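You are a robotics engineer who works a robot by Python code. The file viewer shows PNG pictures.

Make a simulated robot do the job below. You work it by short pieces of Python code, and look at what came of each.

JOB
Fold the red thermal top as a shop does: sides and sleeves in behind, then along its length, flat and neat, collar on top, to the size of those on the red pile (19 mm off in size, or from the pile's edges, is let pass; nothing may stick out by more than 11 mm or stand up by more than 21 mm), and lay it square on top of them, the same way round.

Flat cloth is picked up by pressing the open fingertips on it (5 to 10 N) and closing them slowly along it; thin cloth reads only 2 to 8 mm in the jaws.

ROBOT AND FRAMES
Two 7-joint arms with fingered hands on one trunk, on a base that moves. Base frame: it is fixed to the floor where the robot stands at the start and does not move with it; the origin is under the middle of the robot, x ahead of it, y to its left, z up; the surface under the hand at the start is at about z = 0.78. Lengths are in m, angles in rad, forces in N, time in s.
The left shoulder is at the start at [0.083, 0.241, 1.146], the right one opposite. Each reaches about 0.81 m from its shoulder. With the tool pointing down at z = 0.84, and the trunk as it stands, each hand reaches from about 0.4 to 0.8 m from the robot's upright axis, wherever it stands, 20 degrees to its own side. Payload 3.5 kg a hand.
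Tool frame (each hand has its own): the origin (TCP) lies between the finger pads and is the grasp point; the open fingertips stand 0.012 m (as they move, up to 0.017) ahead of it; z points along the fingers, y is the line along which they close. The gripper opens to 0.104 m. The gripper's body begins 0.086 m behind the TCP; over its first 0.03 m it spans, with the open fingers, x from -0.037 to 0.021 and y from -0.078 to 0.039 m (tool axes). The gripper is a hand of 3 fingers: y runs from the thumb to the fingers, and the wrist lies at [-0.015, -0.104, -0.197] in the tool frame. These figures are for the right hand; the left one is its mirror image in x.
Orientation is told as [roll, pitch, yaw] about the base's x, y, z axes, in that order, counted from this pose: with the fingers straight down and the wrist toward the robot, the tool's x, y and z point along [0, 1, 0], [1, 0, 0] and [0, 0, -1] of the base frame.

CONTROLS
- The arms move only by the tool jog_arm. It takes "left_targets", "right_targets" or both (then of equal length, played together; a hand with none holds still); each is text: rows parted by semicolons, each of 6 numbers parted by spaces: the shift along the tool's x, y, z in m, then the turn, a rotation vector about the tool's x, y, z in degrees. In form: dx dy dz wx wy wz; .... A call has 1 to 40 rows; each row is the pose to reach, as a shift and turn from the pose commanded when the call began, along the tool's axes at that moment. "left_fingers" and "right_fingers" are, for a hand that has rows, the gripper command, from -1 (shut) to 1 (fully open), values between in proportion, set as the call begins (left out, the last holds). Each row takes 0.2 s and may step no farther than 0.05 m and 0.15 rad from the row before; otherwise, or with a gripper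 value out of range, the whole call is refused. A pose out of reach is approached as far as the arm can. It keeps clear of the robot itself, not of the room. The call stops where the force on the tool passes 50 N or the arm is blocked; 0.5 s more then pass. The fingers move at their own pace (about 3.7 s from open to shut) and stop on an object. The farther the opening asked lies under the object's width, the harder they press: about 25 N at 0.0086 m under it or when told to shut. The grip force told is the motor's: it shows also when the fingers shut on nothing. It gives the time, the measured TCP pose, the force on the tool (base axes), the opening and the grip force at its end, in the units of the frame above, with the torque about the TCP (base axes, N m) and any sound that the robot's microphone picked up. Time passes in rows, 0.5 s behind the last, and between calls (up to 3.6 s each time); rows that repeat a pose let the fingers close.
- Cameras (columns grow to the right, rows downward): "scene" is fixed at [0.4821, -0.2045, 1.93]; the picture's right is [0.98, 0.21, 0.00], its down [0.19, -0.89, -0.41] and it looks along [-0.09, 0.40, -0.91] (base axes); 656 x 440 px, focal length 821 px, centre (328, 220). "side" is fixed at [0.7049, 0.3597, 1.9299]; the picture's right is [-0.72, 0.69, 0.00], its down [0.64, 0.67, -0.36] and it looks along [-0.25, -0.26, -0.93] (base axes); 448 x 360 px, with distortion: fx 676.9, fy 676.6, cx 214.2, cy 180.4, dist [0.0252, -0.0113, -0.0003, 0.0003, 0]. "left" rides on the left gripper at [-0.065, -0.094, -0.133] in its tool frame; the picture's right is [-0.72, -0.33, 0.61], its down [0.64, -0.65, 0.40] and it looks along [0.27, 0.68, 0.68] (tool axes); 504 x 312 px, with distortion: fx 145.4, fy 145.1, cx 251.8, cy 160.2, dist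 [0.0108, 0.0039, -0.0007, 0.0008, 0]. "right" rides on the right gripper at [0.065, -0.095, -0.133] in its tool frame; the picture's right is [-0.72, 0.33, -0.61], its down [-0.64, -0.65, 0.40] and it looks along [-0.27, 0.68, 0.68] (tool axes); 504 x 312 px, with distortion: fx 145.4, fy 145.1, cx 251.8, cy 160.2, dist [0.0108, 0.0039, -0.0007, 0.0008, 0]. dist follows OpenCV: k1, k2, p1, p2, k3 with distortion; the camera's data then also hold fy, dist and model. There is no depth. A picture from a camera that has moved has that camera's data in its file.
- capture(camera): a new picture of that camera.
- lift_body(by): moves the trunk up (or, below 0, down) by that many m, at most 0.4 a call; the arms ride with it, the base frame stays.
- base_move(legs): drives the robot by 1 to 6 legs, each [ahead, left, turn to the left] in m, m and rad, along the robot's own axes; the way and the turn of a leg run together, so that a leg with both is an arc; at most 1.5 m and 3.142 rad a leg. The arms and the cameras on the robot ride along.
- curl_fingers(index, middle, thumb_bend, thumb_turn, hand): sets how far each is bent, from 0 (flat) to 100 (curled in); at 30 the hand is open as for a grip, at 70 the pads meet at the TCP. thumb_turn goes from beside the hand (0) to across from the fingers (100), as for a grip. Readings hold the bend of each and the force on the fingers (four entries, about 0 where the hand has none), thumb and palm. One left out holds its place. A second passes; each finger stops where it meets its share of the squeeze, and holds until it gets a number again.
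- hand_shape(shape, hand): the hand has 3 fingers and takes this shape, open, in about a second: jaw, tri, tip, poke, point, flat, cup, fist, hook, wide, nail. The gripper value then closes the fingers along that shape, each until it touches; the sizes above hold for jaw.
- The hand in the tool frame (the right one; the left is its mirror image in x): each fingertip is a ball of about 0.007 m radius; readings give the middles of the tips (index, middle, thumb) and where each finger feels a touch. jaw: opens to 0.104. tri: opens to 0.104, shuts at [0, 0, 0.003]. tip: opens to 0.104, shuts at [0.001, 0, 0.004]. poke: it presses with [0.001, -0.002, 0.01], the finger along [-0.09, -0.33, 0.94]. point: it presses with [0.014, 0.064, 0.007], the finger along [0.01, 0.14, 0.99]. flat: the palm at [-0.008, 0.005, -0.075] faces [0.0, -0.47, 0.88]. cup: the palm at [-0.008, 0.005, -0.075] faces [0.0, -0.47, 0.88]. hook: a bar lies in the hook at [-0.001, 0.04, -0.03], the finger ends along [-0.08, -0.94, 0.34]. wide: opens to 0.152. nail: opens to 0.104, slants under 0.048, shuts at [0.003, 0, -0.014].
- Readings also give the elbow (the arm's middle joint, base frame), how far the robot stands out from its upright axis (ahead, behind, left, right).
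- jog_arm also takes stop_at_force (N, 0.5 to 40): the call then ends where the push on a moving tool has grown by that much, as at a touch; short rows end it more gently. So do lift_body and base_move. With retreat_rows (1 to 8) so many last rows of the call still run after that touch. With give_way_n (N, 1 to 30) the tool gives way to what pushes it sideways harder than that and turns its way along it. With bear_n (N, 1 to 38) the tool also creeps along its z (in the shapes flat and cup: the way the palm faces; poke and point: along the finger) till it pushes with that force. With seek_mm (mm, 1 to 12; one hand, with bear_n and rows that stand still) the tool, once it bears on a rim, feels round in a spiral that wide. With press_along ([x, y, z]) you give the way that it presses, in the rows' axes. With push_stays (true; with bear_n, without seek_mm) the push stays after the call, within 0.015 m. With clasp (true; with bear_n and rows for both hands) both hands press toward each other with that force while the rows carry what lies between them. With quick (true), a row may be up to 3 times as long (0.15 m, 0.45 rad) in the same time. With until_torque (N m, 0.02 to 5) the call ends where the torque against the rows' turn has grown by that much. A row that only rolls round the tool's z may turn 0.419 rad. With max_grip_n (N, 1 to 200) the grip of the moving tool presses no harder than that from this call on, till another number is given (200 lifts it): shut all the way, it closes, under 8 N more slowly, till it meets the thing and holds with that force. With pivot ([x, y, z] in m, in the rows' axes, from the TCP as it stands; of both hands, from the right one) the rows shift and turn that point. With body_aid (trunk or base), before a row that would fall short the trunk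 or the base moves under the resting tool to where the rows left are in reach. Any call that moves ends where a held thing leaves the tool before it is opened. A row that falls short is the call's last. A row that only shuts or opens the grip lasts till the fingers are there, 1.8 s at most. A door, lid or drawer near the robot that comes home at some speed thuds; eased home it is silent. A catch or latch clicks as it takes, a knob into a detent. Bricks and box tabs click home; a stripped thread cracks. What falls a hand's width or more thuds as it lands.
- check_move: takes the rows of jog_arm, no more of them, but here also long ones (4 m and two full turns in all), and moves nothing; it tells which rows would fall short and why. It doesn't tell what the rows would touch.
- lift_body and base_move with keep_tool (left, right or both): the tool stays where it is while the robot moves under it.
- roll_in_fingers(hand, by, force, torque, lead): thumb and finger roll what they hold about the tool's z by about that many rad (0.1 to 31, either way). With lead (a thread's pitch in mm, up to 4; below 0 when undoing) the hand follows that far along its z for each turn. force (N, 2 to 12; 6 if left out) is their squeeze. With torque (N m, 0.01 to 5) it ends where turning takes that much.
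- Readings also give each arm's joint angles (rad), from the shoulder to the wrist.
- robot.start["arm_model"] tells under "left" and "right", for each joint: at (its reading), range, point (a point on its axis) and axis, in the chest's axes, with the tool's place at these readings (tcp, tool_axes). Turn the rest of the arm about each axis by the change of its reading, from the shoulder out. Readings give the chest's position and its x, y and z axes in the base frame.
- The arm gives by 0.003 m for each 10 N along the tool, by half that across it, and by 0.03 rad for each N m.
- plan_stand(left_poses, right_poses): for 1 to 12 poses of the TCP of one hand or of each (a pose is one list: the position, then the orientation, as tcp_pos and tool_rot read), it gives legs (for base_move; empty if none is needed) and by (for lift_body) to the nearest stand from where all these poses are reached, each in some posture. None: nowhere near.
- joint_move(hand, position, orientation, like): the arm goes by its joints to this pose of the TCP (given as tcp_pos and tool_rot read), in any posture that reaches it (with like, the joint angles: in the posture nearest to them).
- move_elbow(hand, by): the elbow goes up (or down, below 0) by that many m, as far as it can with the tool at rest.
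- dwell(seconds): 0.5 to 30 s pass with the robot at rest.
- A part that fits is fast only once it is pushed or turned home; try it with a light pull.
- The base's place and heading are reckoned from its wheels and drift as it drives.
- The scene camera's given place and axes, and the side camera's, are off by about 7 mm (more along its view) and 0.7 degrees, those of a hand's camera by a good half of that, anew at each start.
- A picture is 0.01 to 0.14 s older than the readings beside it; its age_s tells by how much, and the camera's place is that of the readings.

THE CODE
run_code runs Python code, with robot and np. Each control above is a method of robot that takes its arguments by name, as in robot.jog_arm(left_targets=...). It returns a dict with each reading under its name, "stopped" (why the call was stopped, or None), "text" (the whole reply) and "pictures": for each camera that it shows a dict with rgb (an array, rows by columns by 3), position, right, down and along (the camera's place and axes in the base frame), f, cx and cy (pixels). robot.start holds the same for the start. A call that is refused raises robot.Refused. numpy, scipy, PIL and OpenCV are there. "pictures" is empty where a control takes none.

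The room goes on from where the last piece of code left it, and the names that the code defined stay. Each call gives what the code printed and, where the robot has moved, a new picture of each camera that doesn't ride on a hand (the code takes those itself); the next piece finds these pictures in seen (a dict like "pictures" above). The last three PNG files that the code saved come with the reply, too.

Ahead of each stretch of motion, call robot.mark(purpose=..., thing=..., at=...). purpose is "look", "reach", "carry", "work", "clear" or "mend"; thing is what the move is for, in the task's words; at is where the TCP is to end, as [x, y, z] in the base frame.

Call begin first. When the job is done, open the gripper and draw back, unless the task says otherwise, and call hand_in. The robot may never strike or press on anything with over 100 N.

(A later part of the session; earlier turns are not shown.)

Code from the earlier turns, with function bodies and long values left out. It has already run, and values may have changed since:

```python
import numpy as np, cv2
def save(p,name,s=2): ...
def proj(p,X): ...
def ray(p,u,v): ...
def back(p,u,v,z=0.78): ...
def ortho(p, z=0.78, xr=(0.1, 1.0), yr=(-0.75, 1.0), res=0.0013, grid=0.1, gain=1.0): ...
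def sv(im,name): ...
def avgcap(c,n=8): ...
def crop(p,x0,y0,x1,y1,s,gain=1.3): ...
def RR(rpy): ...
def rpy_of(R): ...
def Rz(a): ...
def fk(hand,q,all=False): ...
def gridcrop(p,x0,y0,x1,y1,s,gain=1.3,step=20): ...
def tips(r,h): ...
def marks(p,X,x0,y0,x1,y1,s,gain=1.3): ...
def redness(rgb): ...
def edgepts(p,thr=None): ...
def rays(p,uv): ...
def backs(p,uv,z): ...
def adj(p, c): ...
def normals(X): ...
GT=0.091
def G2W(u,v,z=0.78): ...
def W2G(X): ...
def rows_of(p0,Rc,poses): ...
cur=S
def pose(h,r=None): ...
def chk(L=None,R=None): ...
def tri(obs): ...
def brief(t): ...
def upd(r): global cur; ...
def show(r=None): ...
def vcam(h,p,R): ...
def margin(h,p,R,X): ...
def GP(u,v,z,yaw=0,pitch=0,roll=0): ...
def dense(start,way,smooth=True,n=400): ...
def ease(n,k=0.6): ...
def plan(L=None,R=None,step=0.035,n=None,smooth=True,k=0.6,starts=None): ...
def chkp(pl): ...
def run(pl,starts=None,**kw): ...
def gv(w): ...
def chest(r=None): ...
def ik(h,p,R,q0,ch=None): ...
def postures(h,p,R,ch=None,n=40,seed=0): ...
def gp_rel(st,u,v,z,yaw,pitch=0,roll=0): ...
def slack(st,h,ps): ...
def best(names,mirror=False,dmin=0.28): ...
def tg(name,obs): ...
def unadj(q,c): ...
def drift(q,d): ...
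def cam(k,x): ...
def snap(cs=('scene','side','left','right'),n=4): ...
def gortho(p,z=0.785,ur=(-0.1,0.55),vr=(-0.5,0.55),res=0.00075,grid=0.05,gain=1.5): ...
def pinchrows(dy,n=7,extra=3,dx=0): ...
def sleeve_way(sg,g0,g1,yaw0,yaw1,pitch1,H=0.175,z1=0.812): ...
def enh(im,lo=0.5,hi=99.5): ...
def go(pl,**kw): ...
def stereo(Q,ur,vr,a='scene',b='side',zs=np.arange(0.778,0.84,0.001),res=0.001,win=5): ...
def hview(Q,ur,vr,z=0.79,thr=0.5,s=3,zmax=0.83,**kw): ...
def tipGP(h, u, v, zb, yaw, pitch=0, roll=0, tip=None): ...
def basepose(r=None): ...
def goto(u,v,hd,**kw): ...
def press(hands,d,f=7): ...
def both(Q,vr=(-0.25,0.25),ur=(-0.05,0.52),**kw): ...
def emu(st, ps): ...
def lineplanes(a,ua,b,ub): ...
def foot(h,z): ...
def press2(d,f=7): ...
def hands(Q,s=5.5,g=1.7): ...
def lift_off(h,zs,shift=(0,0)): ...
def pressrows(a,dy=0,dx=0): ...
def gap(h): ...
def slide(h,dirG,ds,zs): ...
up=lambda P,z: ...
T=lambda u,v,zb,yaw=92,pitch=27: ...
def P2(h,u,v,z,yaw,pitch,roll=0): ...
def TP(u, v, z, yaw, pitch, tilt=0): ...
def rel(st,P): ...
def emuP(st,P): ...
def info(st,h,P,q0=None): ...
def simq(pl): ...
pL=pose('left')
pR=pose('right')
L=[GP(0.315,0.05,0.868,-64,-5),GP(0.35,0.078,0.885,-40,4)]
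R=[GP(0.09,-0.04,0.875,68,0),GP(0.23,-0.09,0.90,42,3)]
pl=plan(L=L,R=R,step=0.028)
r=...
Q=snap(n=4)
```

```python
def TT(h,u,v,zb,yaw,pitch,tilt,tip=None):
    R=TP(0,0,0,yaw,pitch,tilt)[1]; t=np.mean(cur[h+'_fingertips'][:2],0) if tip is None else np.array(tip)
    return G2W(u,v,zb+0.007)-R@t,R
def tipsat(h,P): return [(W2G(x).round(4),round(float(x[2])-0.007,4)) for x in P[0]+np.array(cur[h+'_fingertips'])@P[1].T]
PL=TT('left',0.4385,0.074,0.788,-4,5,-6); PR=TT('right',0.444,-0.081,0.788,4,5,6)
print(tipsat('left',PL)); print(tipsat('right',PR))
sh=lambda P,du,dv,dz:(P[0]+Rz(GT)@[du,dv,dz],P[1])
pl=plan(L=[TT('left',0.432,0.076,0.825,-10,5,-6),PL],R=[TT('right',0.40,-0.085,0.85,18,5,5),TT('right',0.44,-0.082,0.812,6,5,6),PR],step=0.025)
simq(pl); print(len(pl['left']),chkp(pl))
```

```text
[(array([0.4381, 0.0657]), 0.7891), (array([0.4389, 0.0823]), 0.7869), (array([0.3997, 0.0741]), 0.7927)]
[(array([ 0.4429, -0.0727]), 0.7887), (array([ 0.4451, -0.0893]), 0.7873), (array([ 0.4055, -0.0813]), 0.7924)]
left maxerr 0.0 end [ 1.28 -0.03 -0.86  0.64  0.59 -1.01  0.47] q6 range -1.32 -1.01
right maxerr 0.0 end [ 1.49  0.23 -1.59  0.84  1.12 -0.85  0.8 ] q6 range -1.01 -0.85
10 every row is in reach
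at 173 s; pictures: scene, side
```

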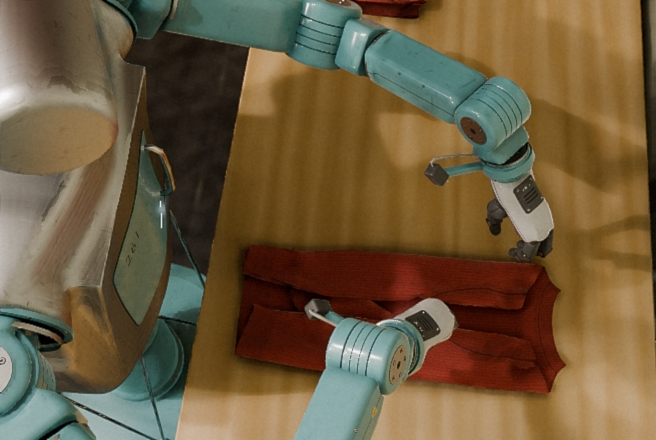

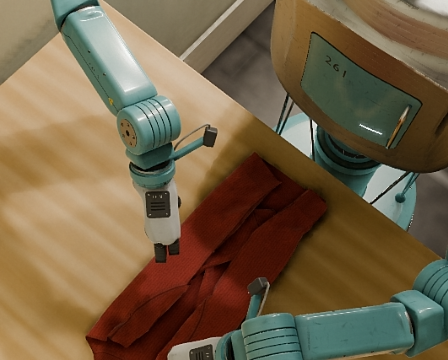

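```python
pl=plan(L=[TT('left',0.432,0.076,0.825,-10,5,-6),PL],R=[TT('right',0.40,-0.085,0.85,18,5,5),TT('right',0.44,-0.082,0.812,6,5,6),PR],step=0.02)
r=go(pl)
Q=snap(n=6)
sv(hands(Q,g=2.1),'a.png')
sv(np.hstack([gortho(Q[c],0.783,(0.36,0.48),(-0.13,0.13),0.00035,0.02,2.0) for c in('left','right')]),'b.png')
sv(gortho(Q['scene'],0.783,(0.36,0.48),(-0.13,0.13),0.00035,0.02,2.0),'c.png')
for h in('left','right'): print(h,tipsat(h,pose(h)))
```

```text
t 175.6 stopped None base [0.0245, 0.1219, 0.137] chest [0.0869, 0.1317, 1.1496]
  left [0.7062 0.2635 0.801 ] G [0.4195 0.0727] rot [-6.1  5.2  0.9] F [-0.2, -0.4, 0.0] w 0.0245 gf 0.1 ff [0.1, 0.0, 0.0, 0.0, 0.0, 0.0]
  right [0.726  0.1116 0.8012] G [ 0.4255 -0.0804] rot [6.1 4.8 9.3] F [0.8, 0.4, -0.3] w 0.0239 gf 0.0 ff [0.0, 0.0, 0.0, 0.0, 0.1, 0.0]
left [(array([0.4376, 0.0652]), 0.7892), (array([0.4384, 0.0818]), 0.787), (array([0.3992, 0.0738]), 0.793)]
right [(array([ 0.4426, -0.0729]), 0.789), (array([ 0.4449, -0.0895]), 0.7877), (array([ 0.4063, -0.081 ]), 0.7928)]
at 176 s; pictures: scene, side, a.png, b.png, c.png
```

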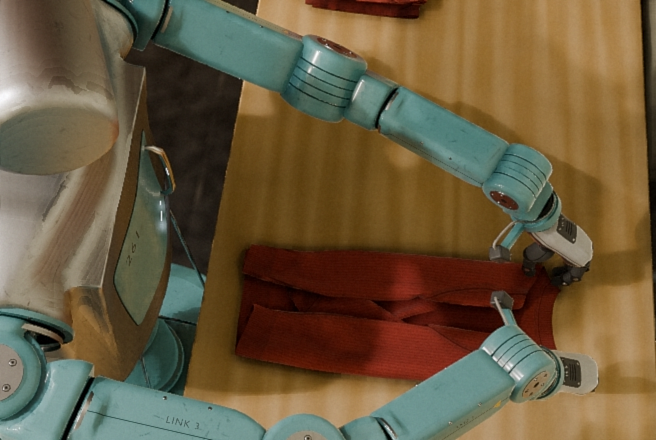

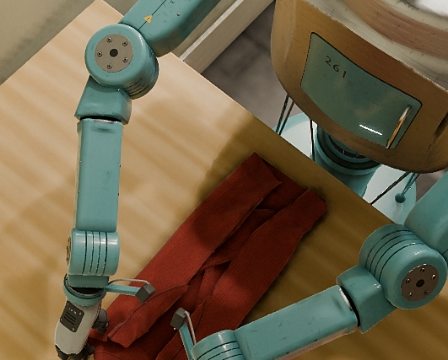

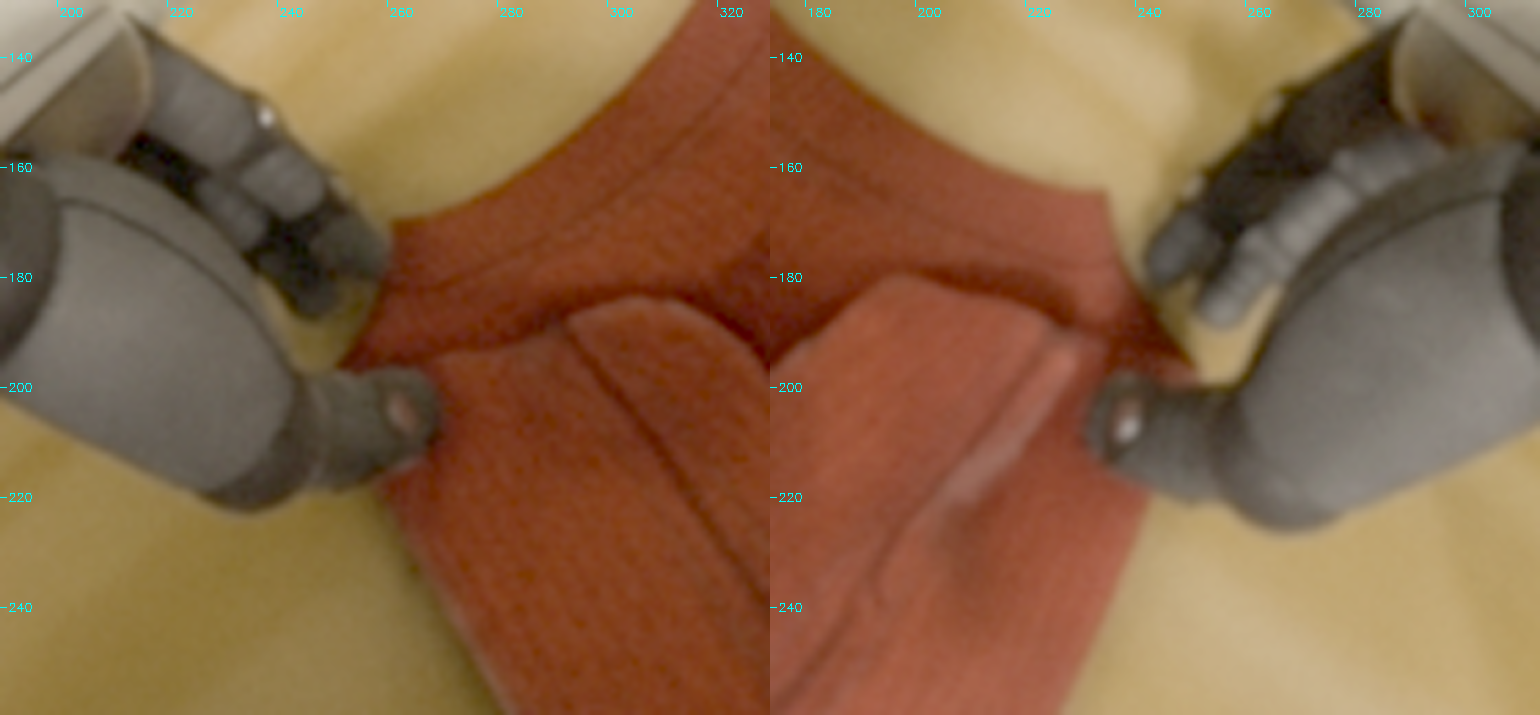

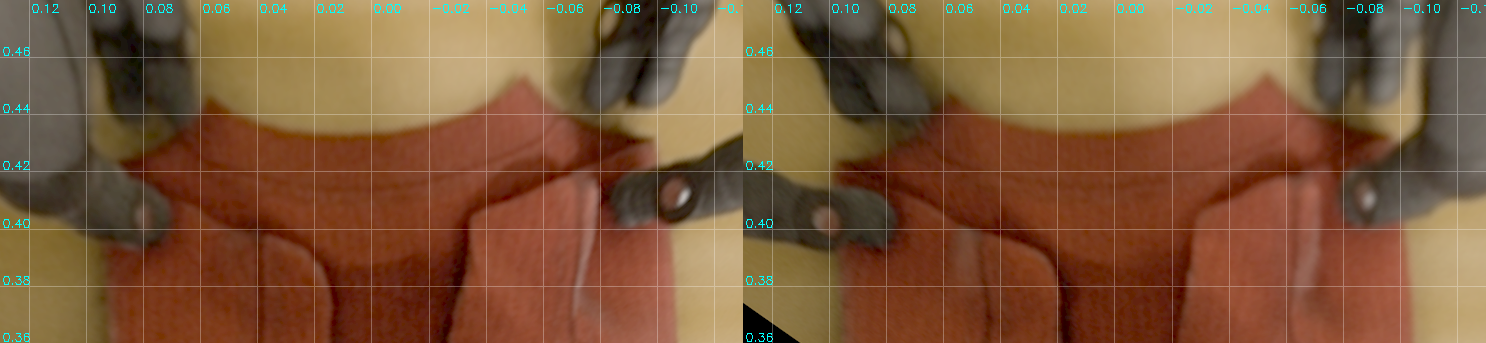

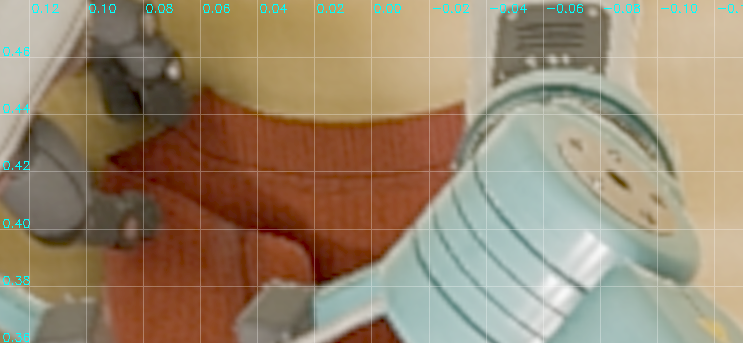

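```python
robot.mark(purpose='reach',thing='shoulders of the red thermal top',at=[float(x) for x in pose('right')[0]-[0,0,0.008]])
r=upd(robot.jog_arm(left_targets=pressrows(0.0085,dy=0.003,dx=0.0035),right_targets=pressrows(0.0085,dy=0.001,dx=-0.001),bear_n=8)); show()
Q=snap(('left','right'))
sv(hands(Q,g=2.1),'a.png')
for h in('left','right'): print(h,tipsat(h,pose(h)))
```

```text
t 177.3 stopped None base [0.0245, 0.1219, 0.137] chest [0.0851, 0.1315, 1.1497]
  left [0.7088 0.2659 0.7938] G [0.4223 0.0748] rot [-6.   4.8  0.8] F [-0.6, -0.1, 9.3] w 0.0232 gf 0.2 ff [0.0, 6.1, 0.0, 0.1, 0.0, 0.0]
  right [0.727  0.1115 0.7929] G [ 0.4264 -0.0806] rot [6.  4.3 9.4] F [0.6, 0.0, 9.0] w 0.0232 gf 0.1 ff [0.0, 7.3, 0.0, 0.0, 0.1, 0.0]
left_mean force [-0.65, 0.41, 9.97]
right_mean force [1.24, -0.97, 10.43]
left [(array([0.4404, 0.0674]), 0.7821), (array([0.4402, 0.0838]), 0.7791), (array([0.402, 0.076]), 0.7856)]
right [(array([ 0.4436, -0.0731]), 0.7809), (array([ 0.4441, -0.0898]), 0.7801), (array([ 0.4061, -0.0814]), 0.7842)]
at 178 s; pictures: scene, side, a.png
```

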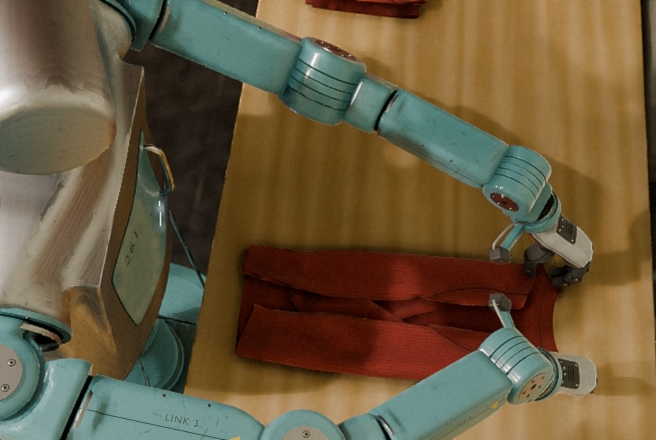

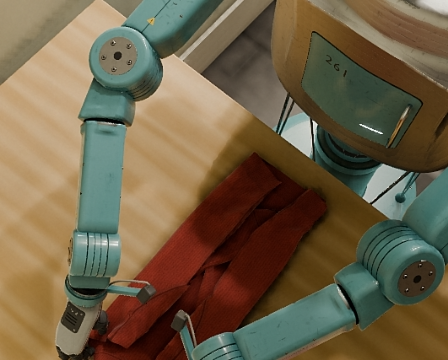

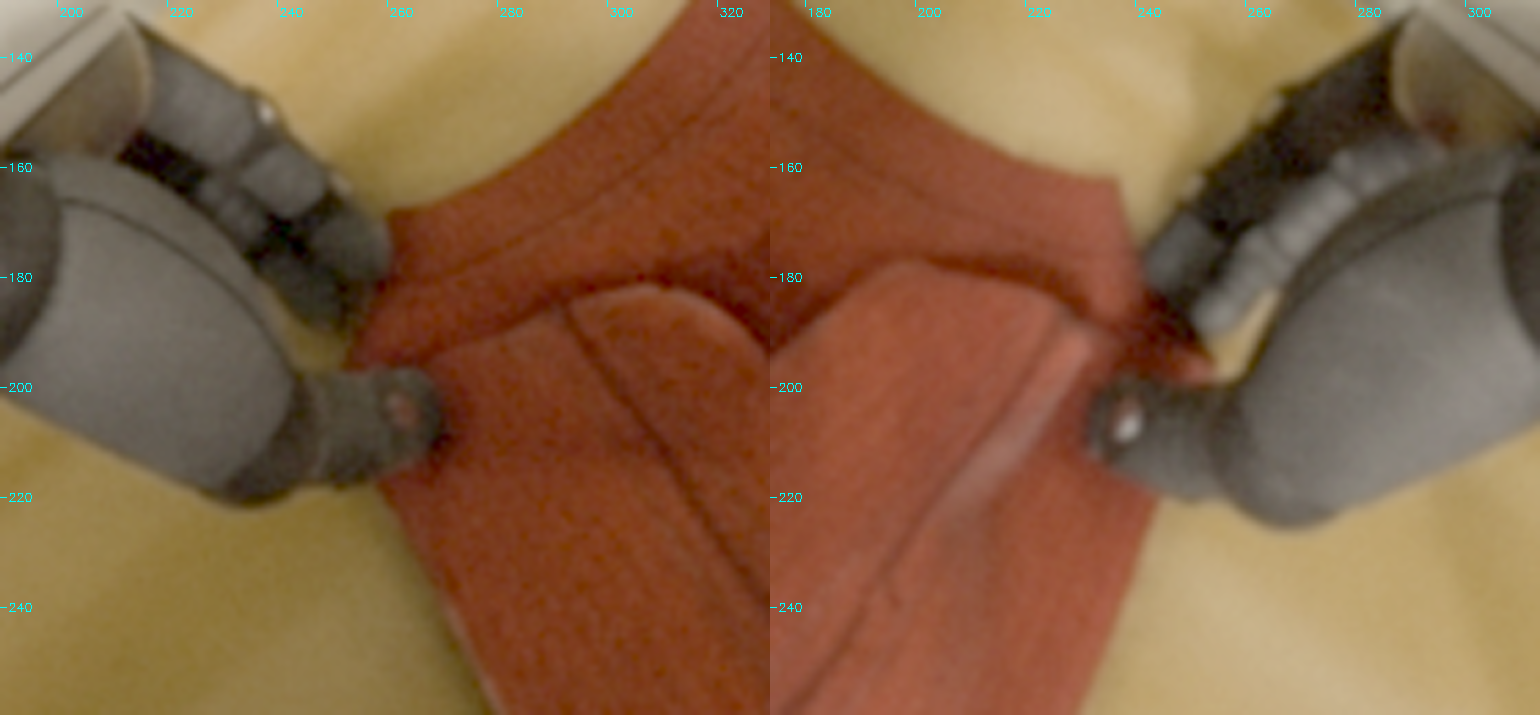

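```python
rows=lambda wy:'; '.join(f'0 {-0.009*min(1,(i+1)/4.5):.4f} {0.0008*min(1,(i+1)/4):.4f} 0 {wy*min(1,(i+1)/2):.2f} 0' for i in range(9))
r=upd(robot.jog_arm(left_targets=rows(2.0),right_targets=rows(-1.0),left_fingers=-1,right_fingers=-1,bear_n=8)); show()
Q=snap(('left','right'))
sv(hands(Q,g=2.1),'a.png')
for h in('left','right'): print(h,gap(h),tipsat(h,pose(h)))
```

```text
t 179.5 stopped None base [0.0245, 0.122, 0.137] chest [0.0854, 0.1316, 1.1498]
  left [0.6996 0.2653 0.7933] G [0.4131 0.0751] rot [-3.9  4.8  1.2] F [-0.3, 0.2, 8.2] w 0.0 gf 25.1 ff [0.1, 0.0, 0.1, 0.0, 0.0, 0.1]
  right [0.7171 0.1119 0.7932] G [ 0.4166 -0.0793] rot [5.3 4.6 9.4] F [0.8, 0.9, 8.9] w 0.0 gf 25.0 ff [0.0, 0.0, 0.0, 0.0, 0.0, 0.1]
left_mean force [0.66, -0.39, 7.49]
right_mean force [0.9, 0.82, 7.61]
left [0.0127 0.0135] [(array([0.4157, 0.0693]), 0.7829), (array([0.4155, 0.0845]), 0.7835), (array([0.405 , 0.0761]), 0.7842)]
right [0.0125 0.015 ] [(array([ 0.4188, -0.0731]), 0.783), (array([ 0.4212, -0.0886]), 0.7807), (array([ 0.4089, -0.0807]), 0.7838)]
at 180 s; pictures: scene, side, a.png
```

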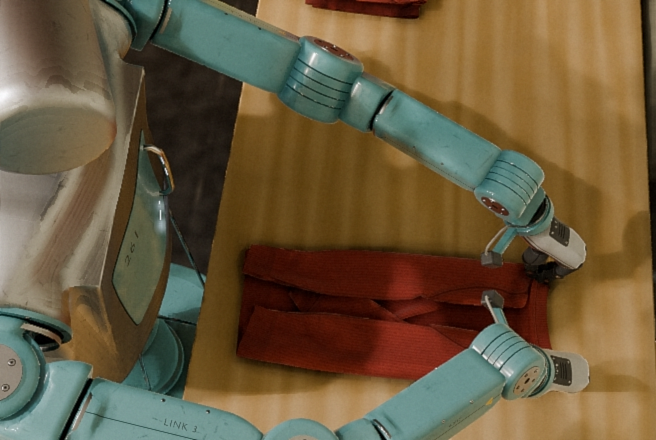

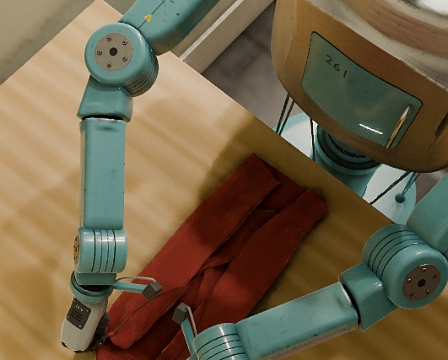

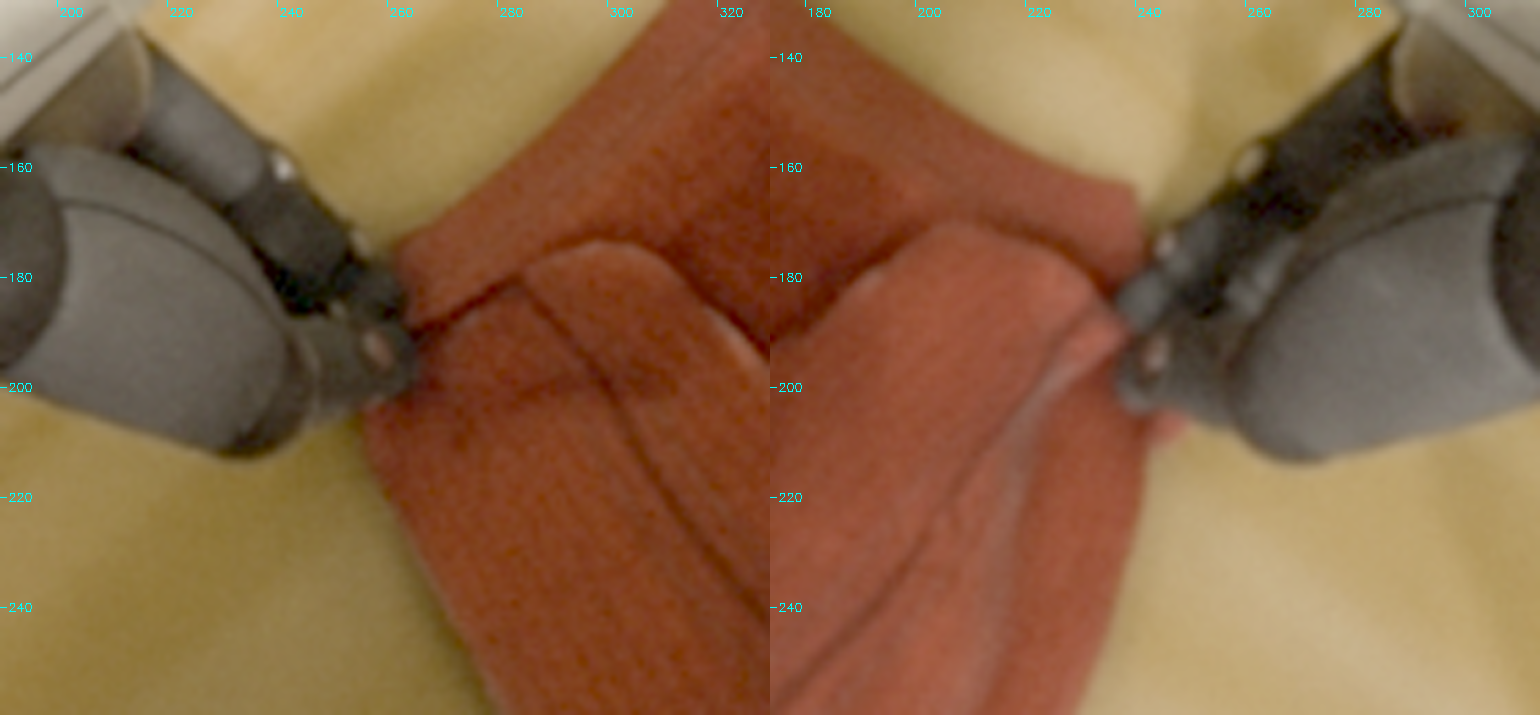

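```python
L=[TP(0.412,0.0755,0.808,-4,4,-4.5),TP(0.396,0.0765,0.845,-5,-2,-6)]
R=[TP(0.4155,-0.080,0.808,4,4,5.5),TP(0.3995,-0.082,0.845,5,-2,6)]
pl=plan(L=L,R=R,step=0.009)
robot.mark(purpose='work',thing='collar half of the red thermal top',at=[float(x) for x in G2W(0.025,-0.085,0.815)])
print(len(pl['left']))
r=go(pl)
Q=snap()
sv(hands(Q,g=2.1),'a.png')
sv(np.hstack([gridcrop(Q['left'],200,60,460,312,3,2.0),gridcrop(Q['right'],44,60,304,312,3,2.0)]),'b.png')
for h in('left','right'): print(h,gap(h))
```

```text
7
t 181.4 stopped None base [0.0245, 0.1219, 0.137] chest [0.0869, 0.1316, 1.1496]
  left [0.6817 0.2661 0.8393] G [0.3954 0.0775] rot [-5.9 -1.6  0.1] F [0.6, -0.5, -0.2] w 0.0 gf 24.6 ff [0.0, 0.0, 0.0, 0.1, 0.1, 0.0]
  right [0.7001 0.1063 0.8402] G [ 0.3992 -0.0833] rot [ 5.7 -1.6 10. ] F [0.5, 0.4, -1.7] w 0.0 gf 24.7 ff [0.0, 0.1, 0.1, 0.0, 0.0, 0.1]
left [0.0127 0.0142]
right [0.0125 0.0141]
at 182 s; pictures: scene, side, a.png, b.png
```

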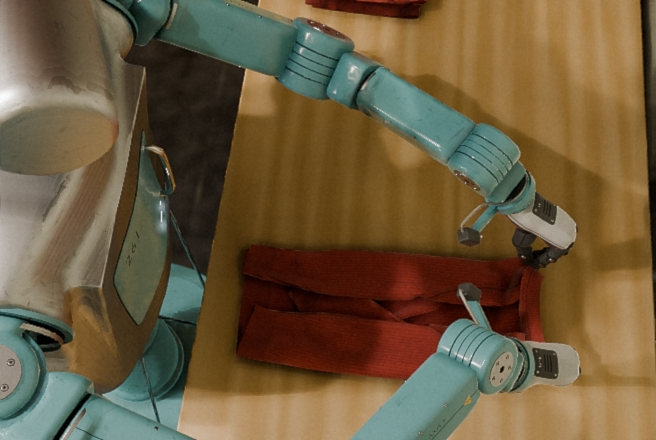

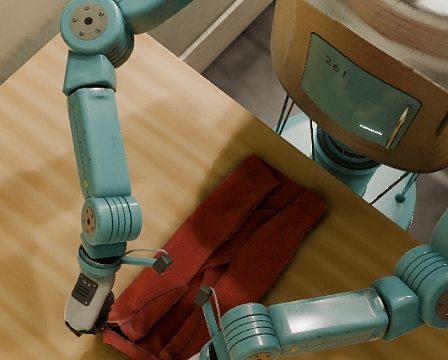

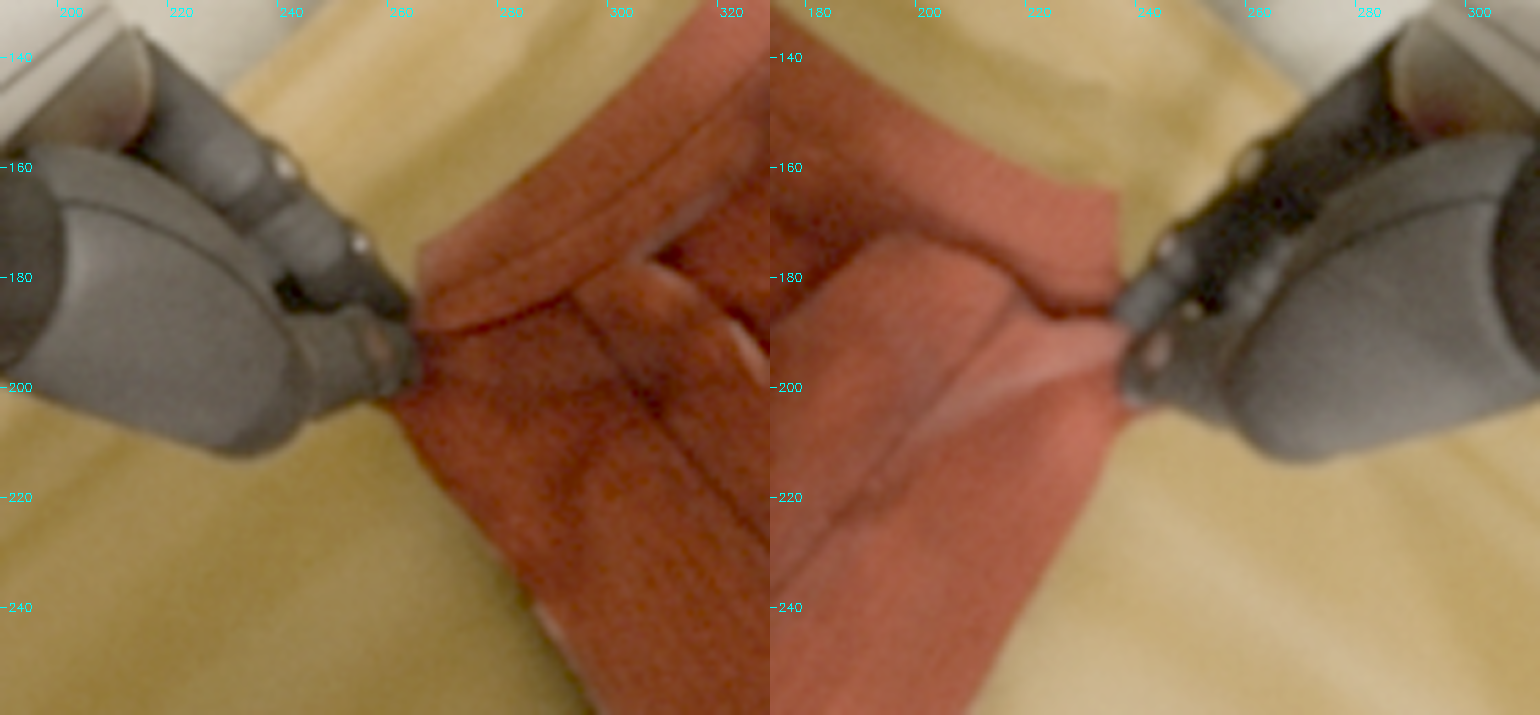

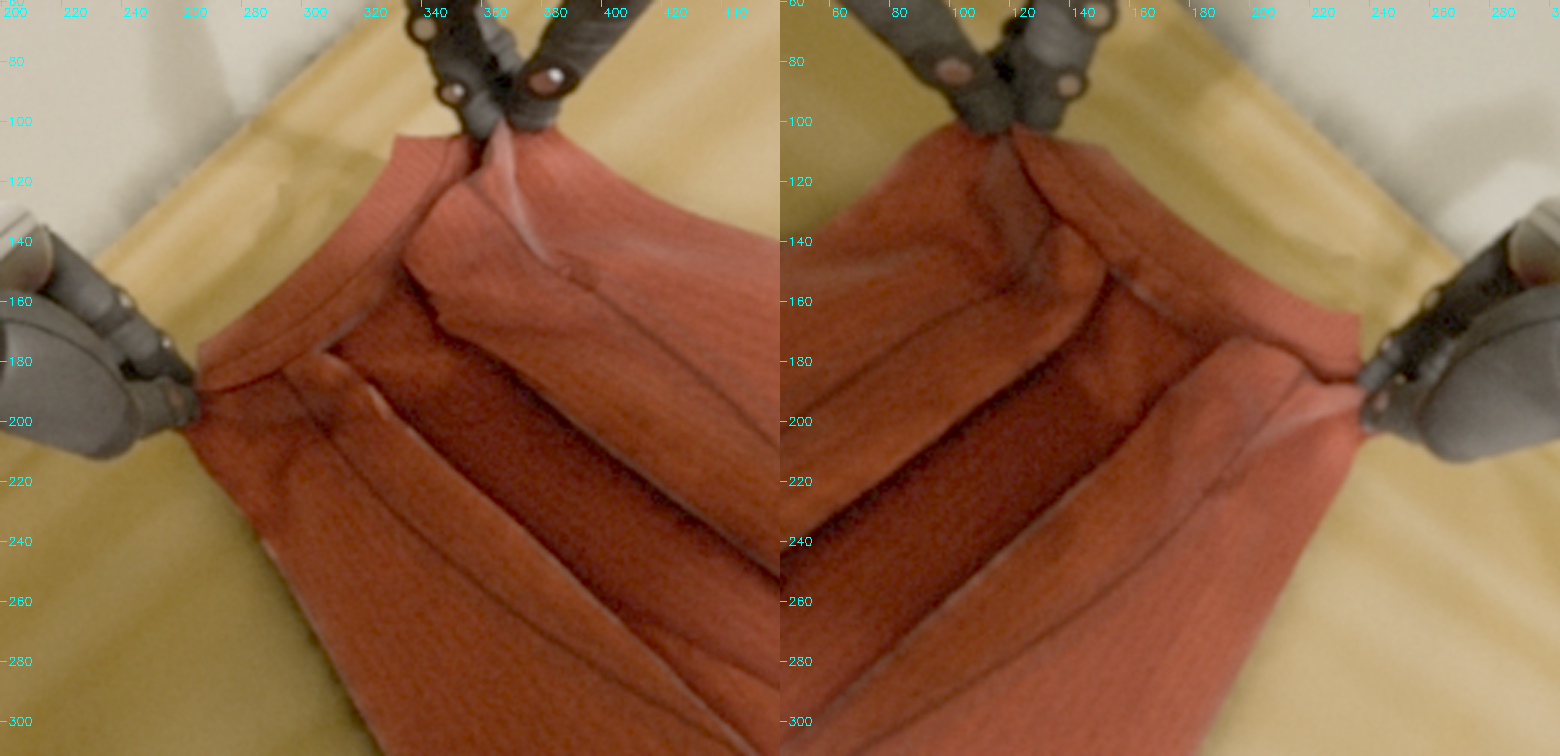

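```python
L=[TP(0.352,0.076,0.897,-6,-10,-6),TP(0.288,0.075,0.928,-7,-20,-6)]
R=[TP(0.356,-0.0835,0.897,6,-10,6),TP(0.292,-0.0845,0.928,7,-20,6)]
pl=plan(L=L,R=R,step=0.013,k=0.5)
print(len(pl['left'])); simq(pl)
r=go(pl)
print(gap('left'),gap('right'))
if r is not None and r['stopped'] is None and min(gap('left')[0],gap('right')[0])>0.0115:
    r=goto(-0.458,-0.010,2.0)
Q=snap()
sv(np.hstack([gridcrop(Q['left'],200,60,460,312,3,2.0),gridcrop(Q['right'],44,60,304,312,3,2.0)]),'b.png')
sv(both(Q,vr=(-0.17,0.17),ur=(-0.08,0.35),z=0.79,res=0.0006),'a.png')
for h in('left','right'): print(h,gap(h))
```

```text
12
left maxerr 0.0 end [ 0.92  0.4  -0.85  2.04  0.2  -1.4   0.87] q6 range -1.4 -1.19
right maxerr 0.0 end [ 1.5   0.73 -1.54  2.11  0.37 -1.25  1.5 ] q6 range -1.25 -0.95
t 184.5 stopped None base [0.0245, 0.1219, 0.137] chest [0.0867, 0.1316, 1.1504]
  left [0.5749 0.2542 0.9275] G [0.2879 0.0753] rot [ -6.  -20.1  -1.6] F [1.0, -0.4, -0.2] w 0.0 gf 24.5 ff [0.0, 0.0, 0.0, 0.1, 0.1, 0.1]
  right [0.5938 0.096  0.9276] G [ 0.2924 -0.0839] rot [  6.2 -19.7  12.3] F [0.2, -0.1, -0.1] w 0.0 gf 24.9 ff [0.0, 0.0, 0.0, 0.0, 0.0, 0.0]
[0.0115 0.0143] [0.0116 0.0141]
left [0.0115 0.0143]
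right [0.0116 0.0141]
at 185 s; pictures: scene, side, b.png, a.png
```

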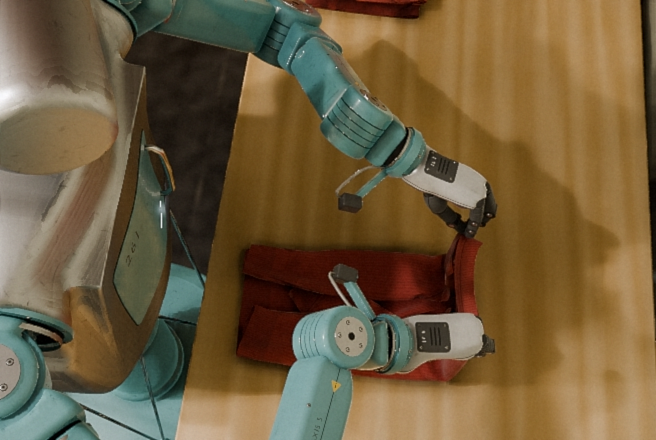

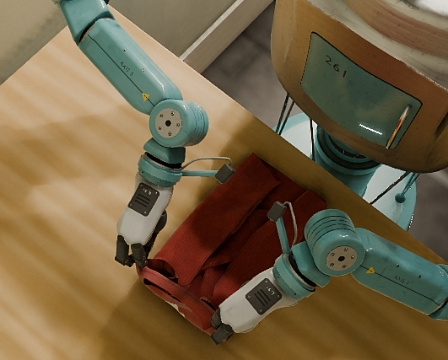

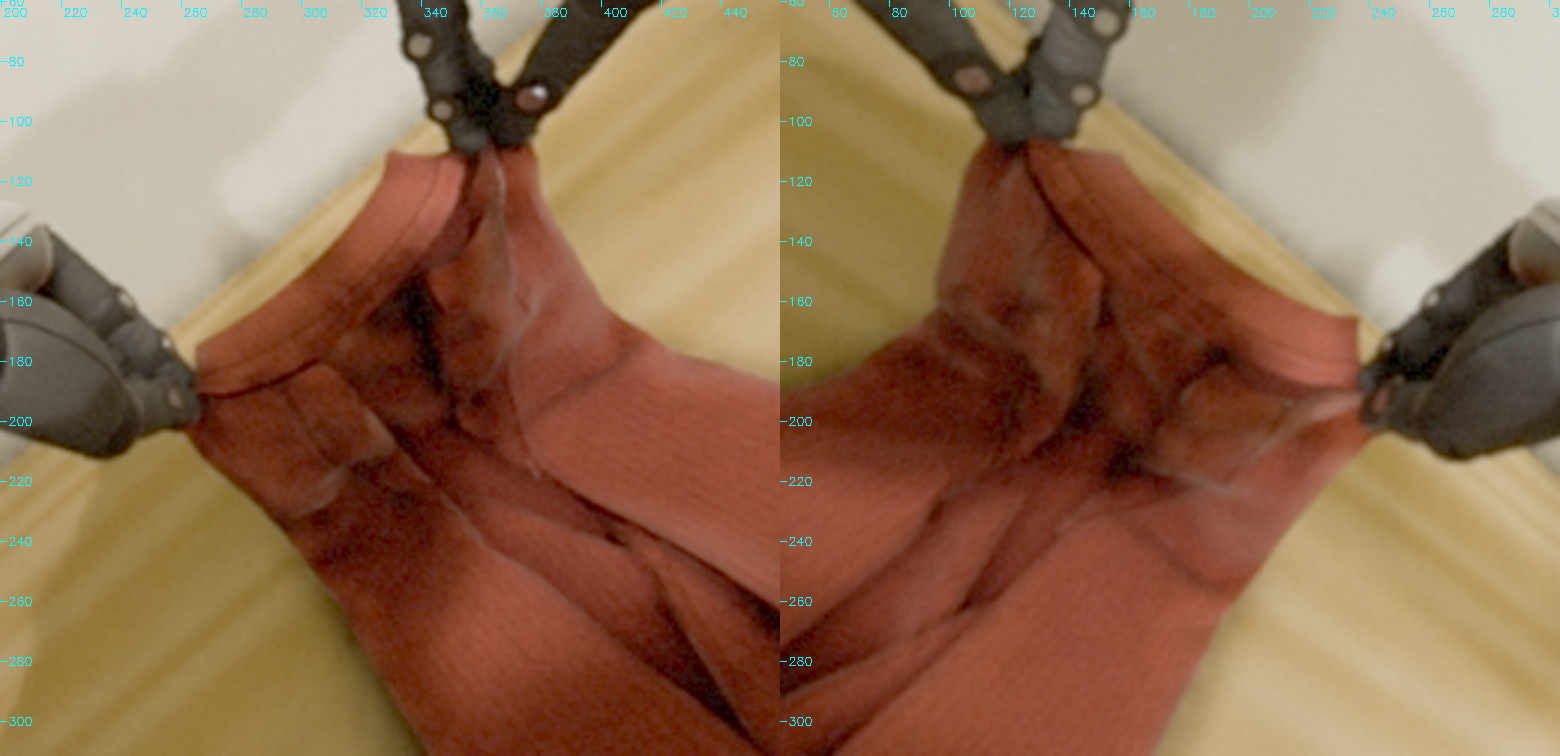

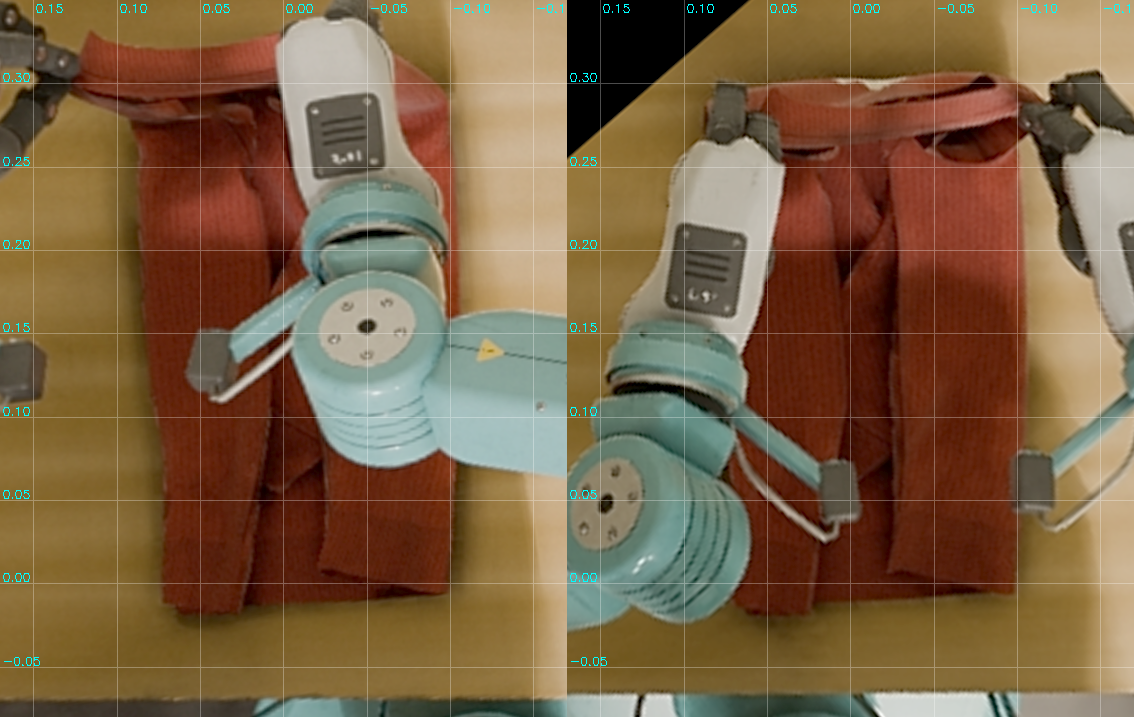

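```python
r=goto(-0.455,-0.011,2.0)
Q=snap()
sv(np.hstack([gridcrop(Q['left'],200,60,460,312,3,2.0),gridcrop(Q['right'],44,60,304,312,3,2.0)]),'b.png')
sv(both(Q,vr=(-0.17,0.17),ur=(-0.08,0.35),z=0.79,res=0.0006),'a.png')
for h in('left','right'): print(h,gap(h))
```

```text
t 186.7 stopped None base [-0.1572, 0.1029, 0.121] chest [-0.0949, 0.1072, 1.1504]
  left [0.395  0.2235 0.9283] G [0.106  0.0611] rot [ -6.  -20.   -2.4] F [0.7, -0.6, -0.4] w 0.0 gf 24.6 ff [0.0, 0.1, 0.0, 0.0, 0.0, 0.1]
  right [0.4121 0.0648 0.9282] G [ 0.1086 -0.0985] rot [  6.2 -20.1  11.5] F [-0.5, -0.4, -0.3] w 0.0 gf 25.0 ff [0.0, 0.0, 0.1, 0.0, 0.1, 0.0]
base G [-0.456 -0.012] 1.8
left [0.0115 0.0143]
right [0.0116 0.0141]
at 187 s; pictures: scene, side, b.png, a.png
```

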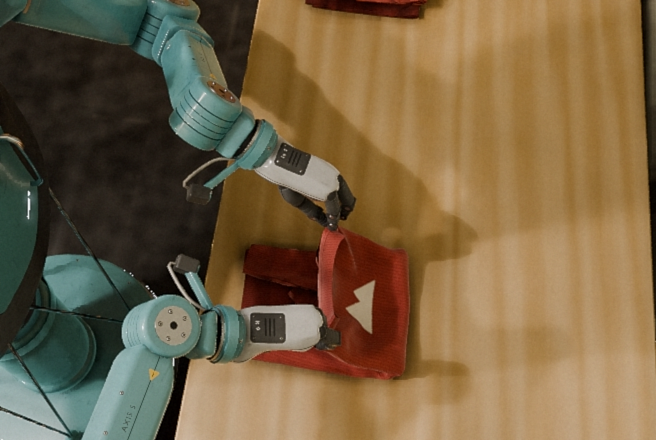

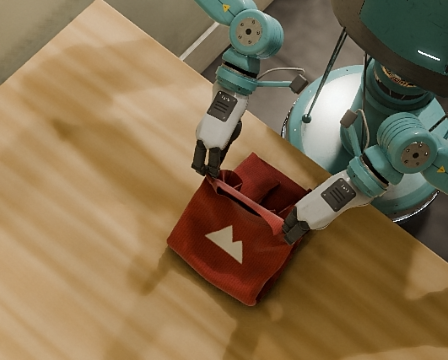

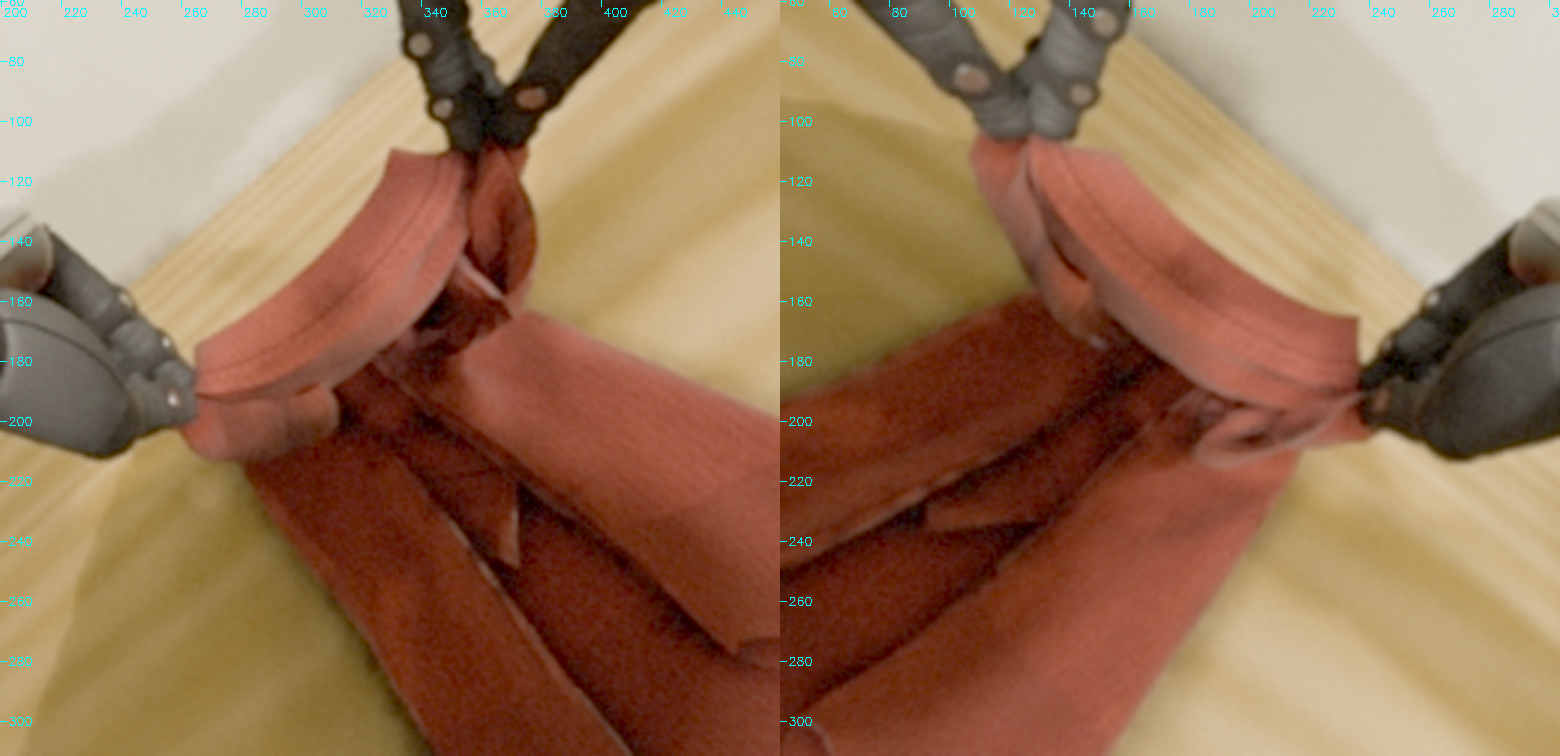

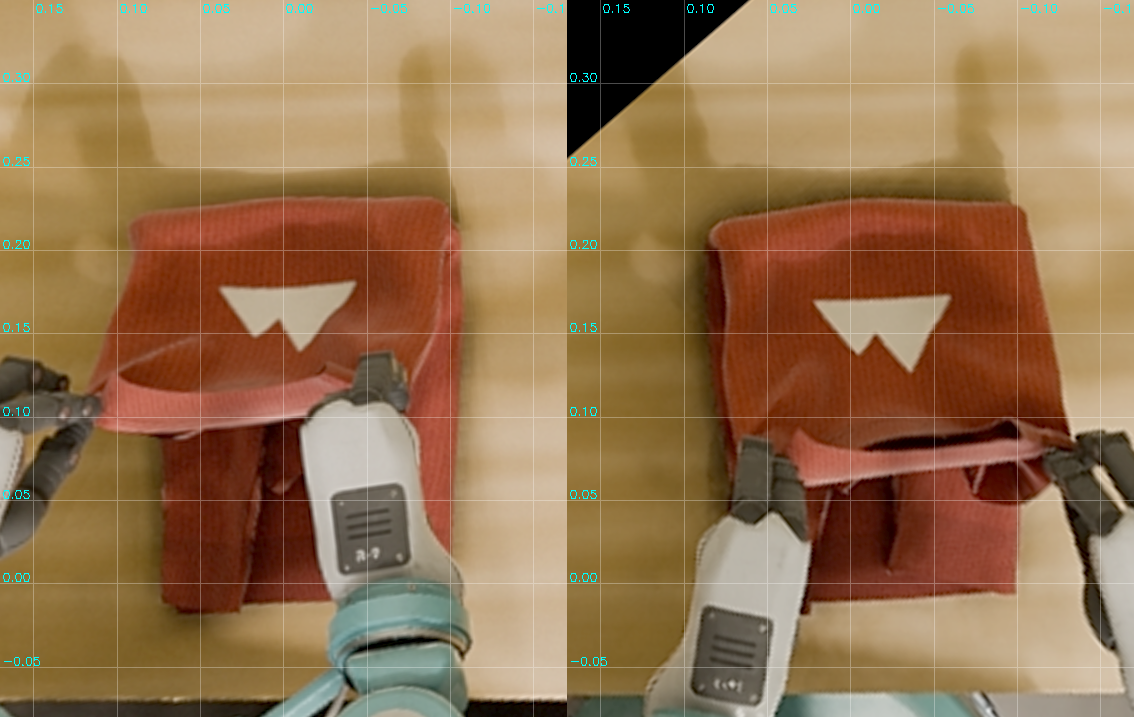

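```python
X=np.vstack([tips(cur,'left'),tips(cur,'right')])
sv(np.vstack([marks(Q['scene'],X,300,190,380,260,10,2.0),marks(Q['scene'],X,300,305,380,375,10,2.0)]),'a.png')
sv(np.vstack([marks(Q['side'],X,175,140,255,200,10,2.0),marks(Q['side'],X,255,205,335,265,10,2.0)]),'b.png')
sv(np.hstack([gortho(Q[c],0.786,(-0.05,0.1),(-0.13,0.11),0.0004,0.02,2.2) for c in('left','right')]),'c.png')
```

```text
at 187 s; pictures: a.png, b.png, c.png
```

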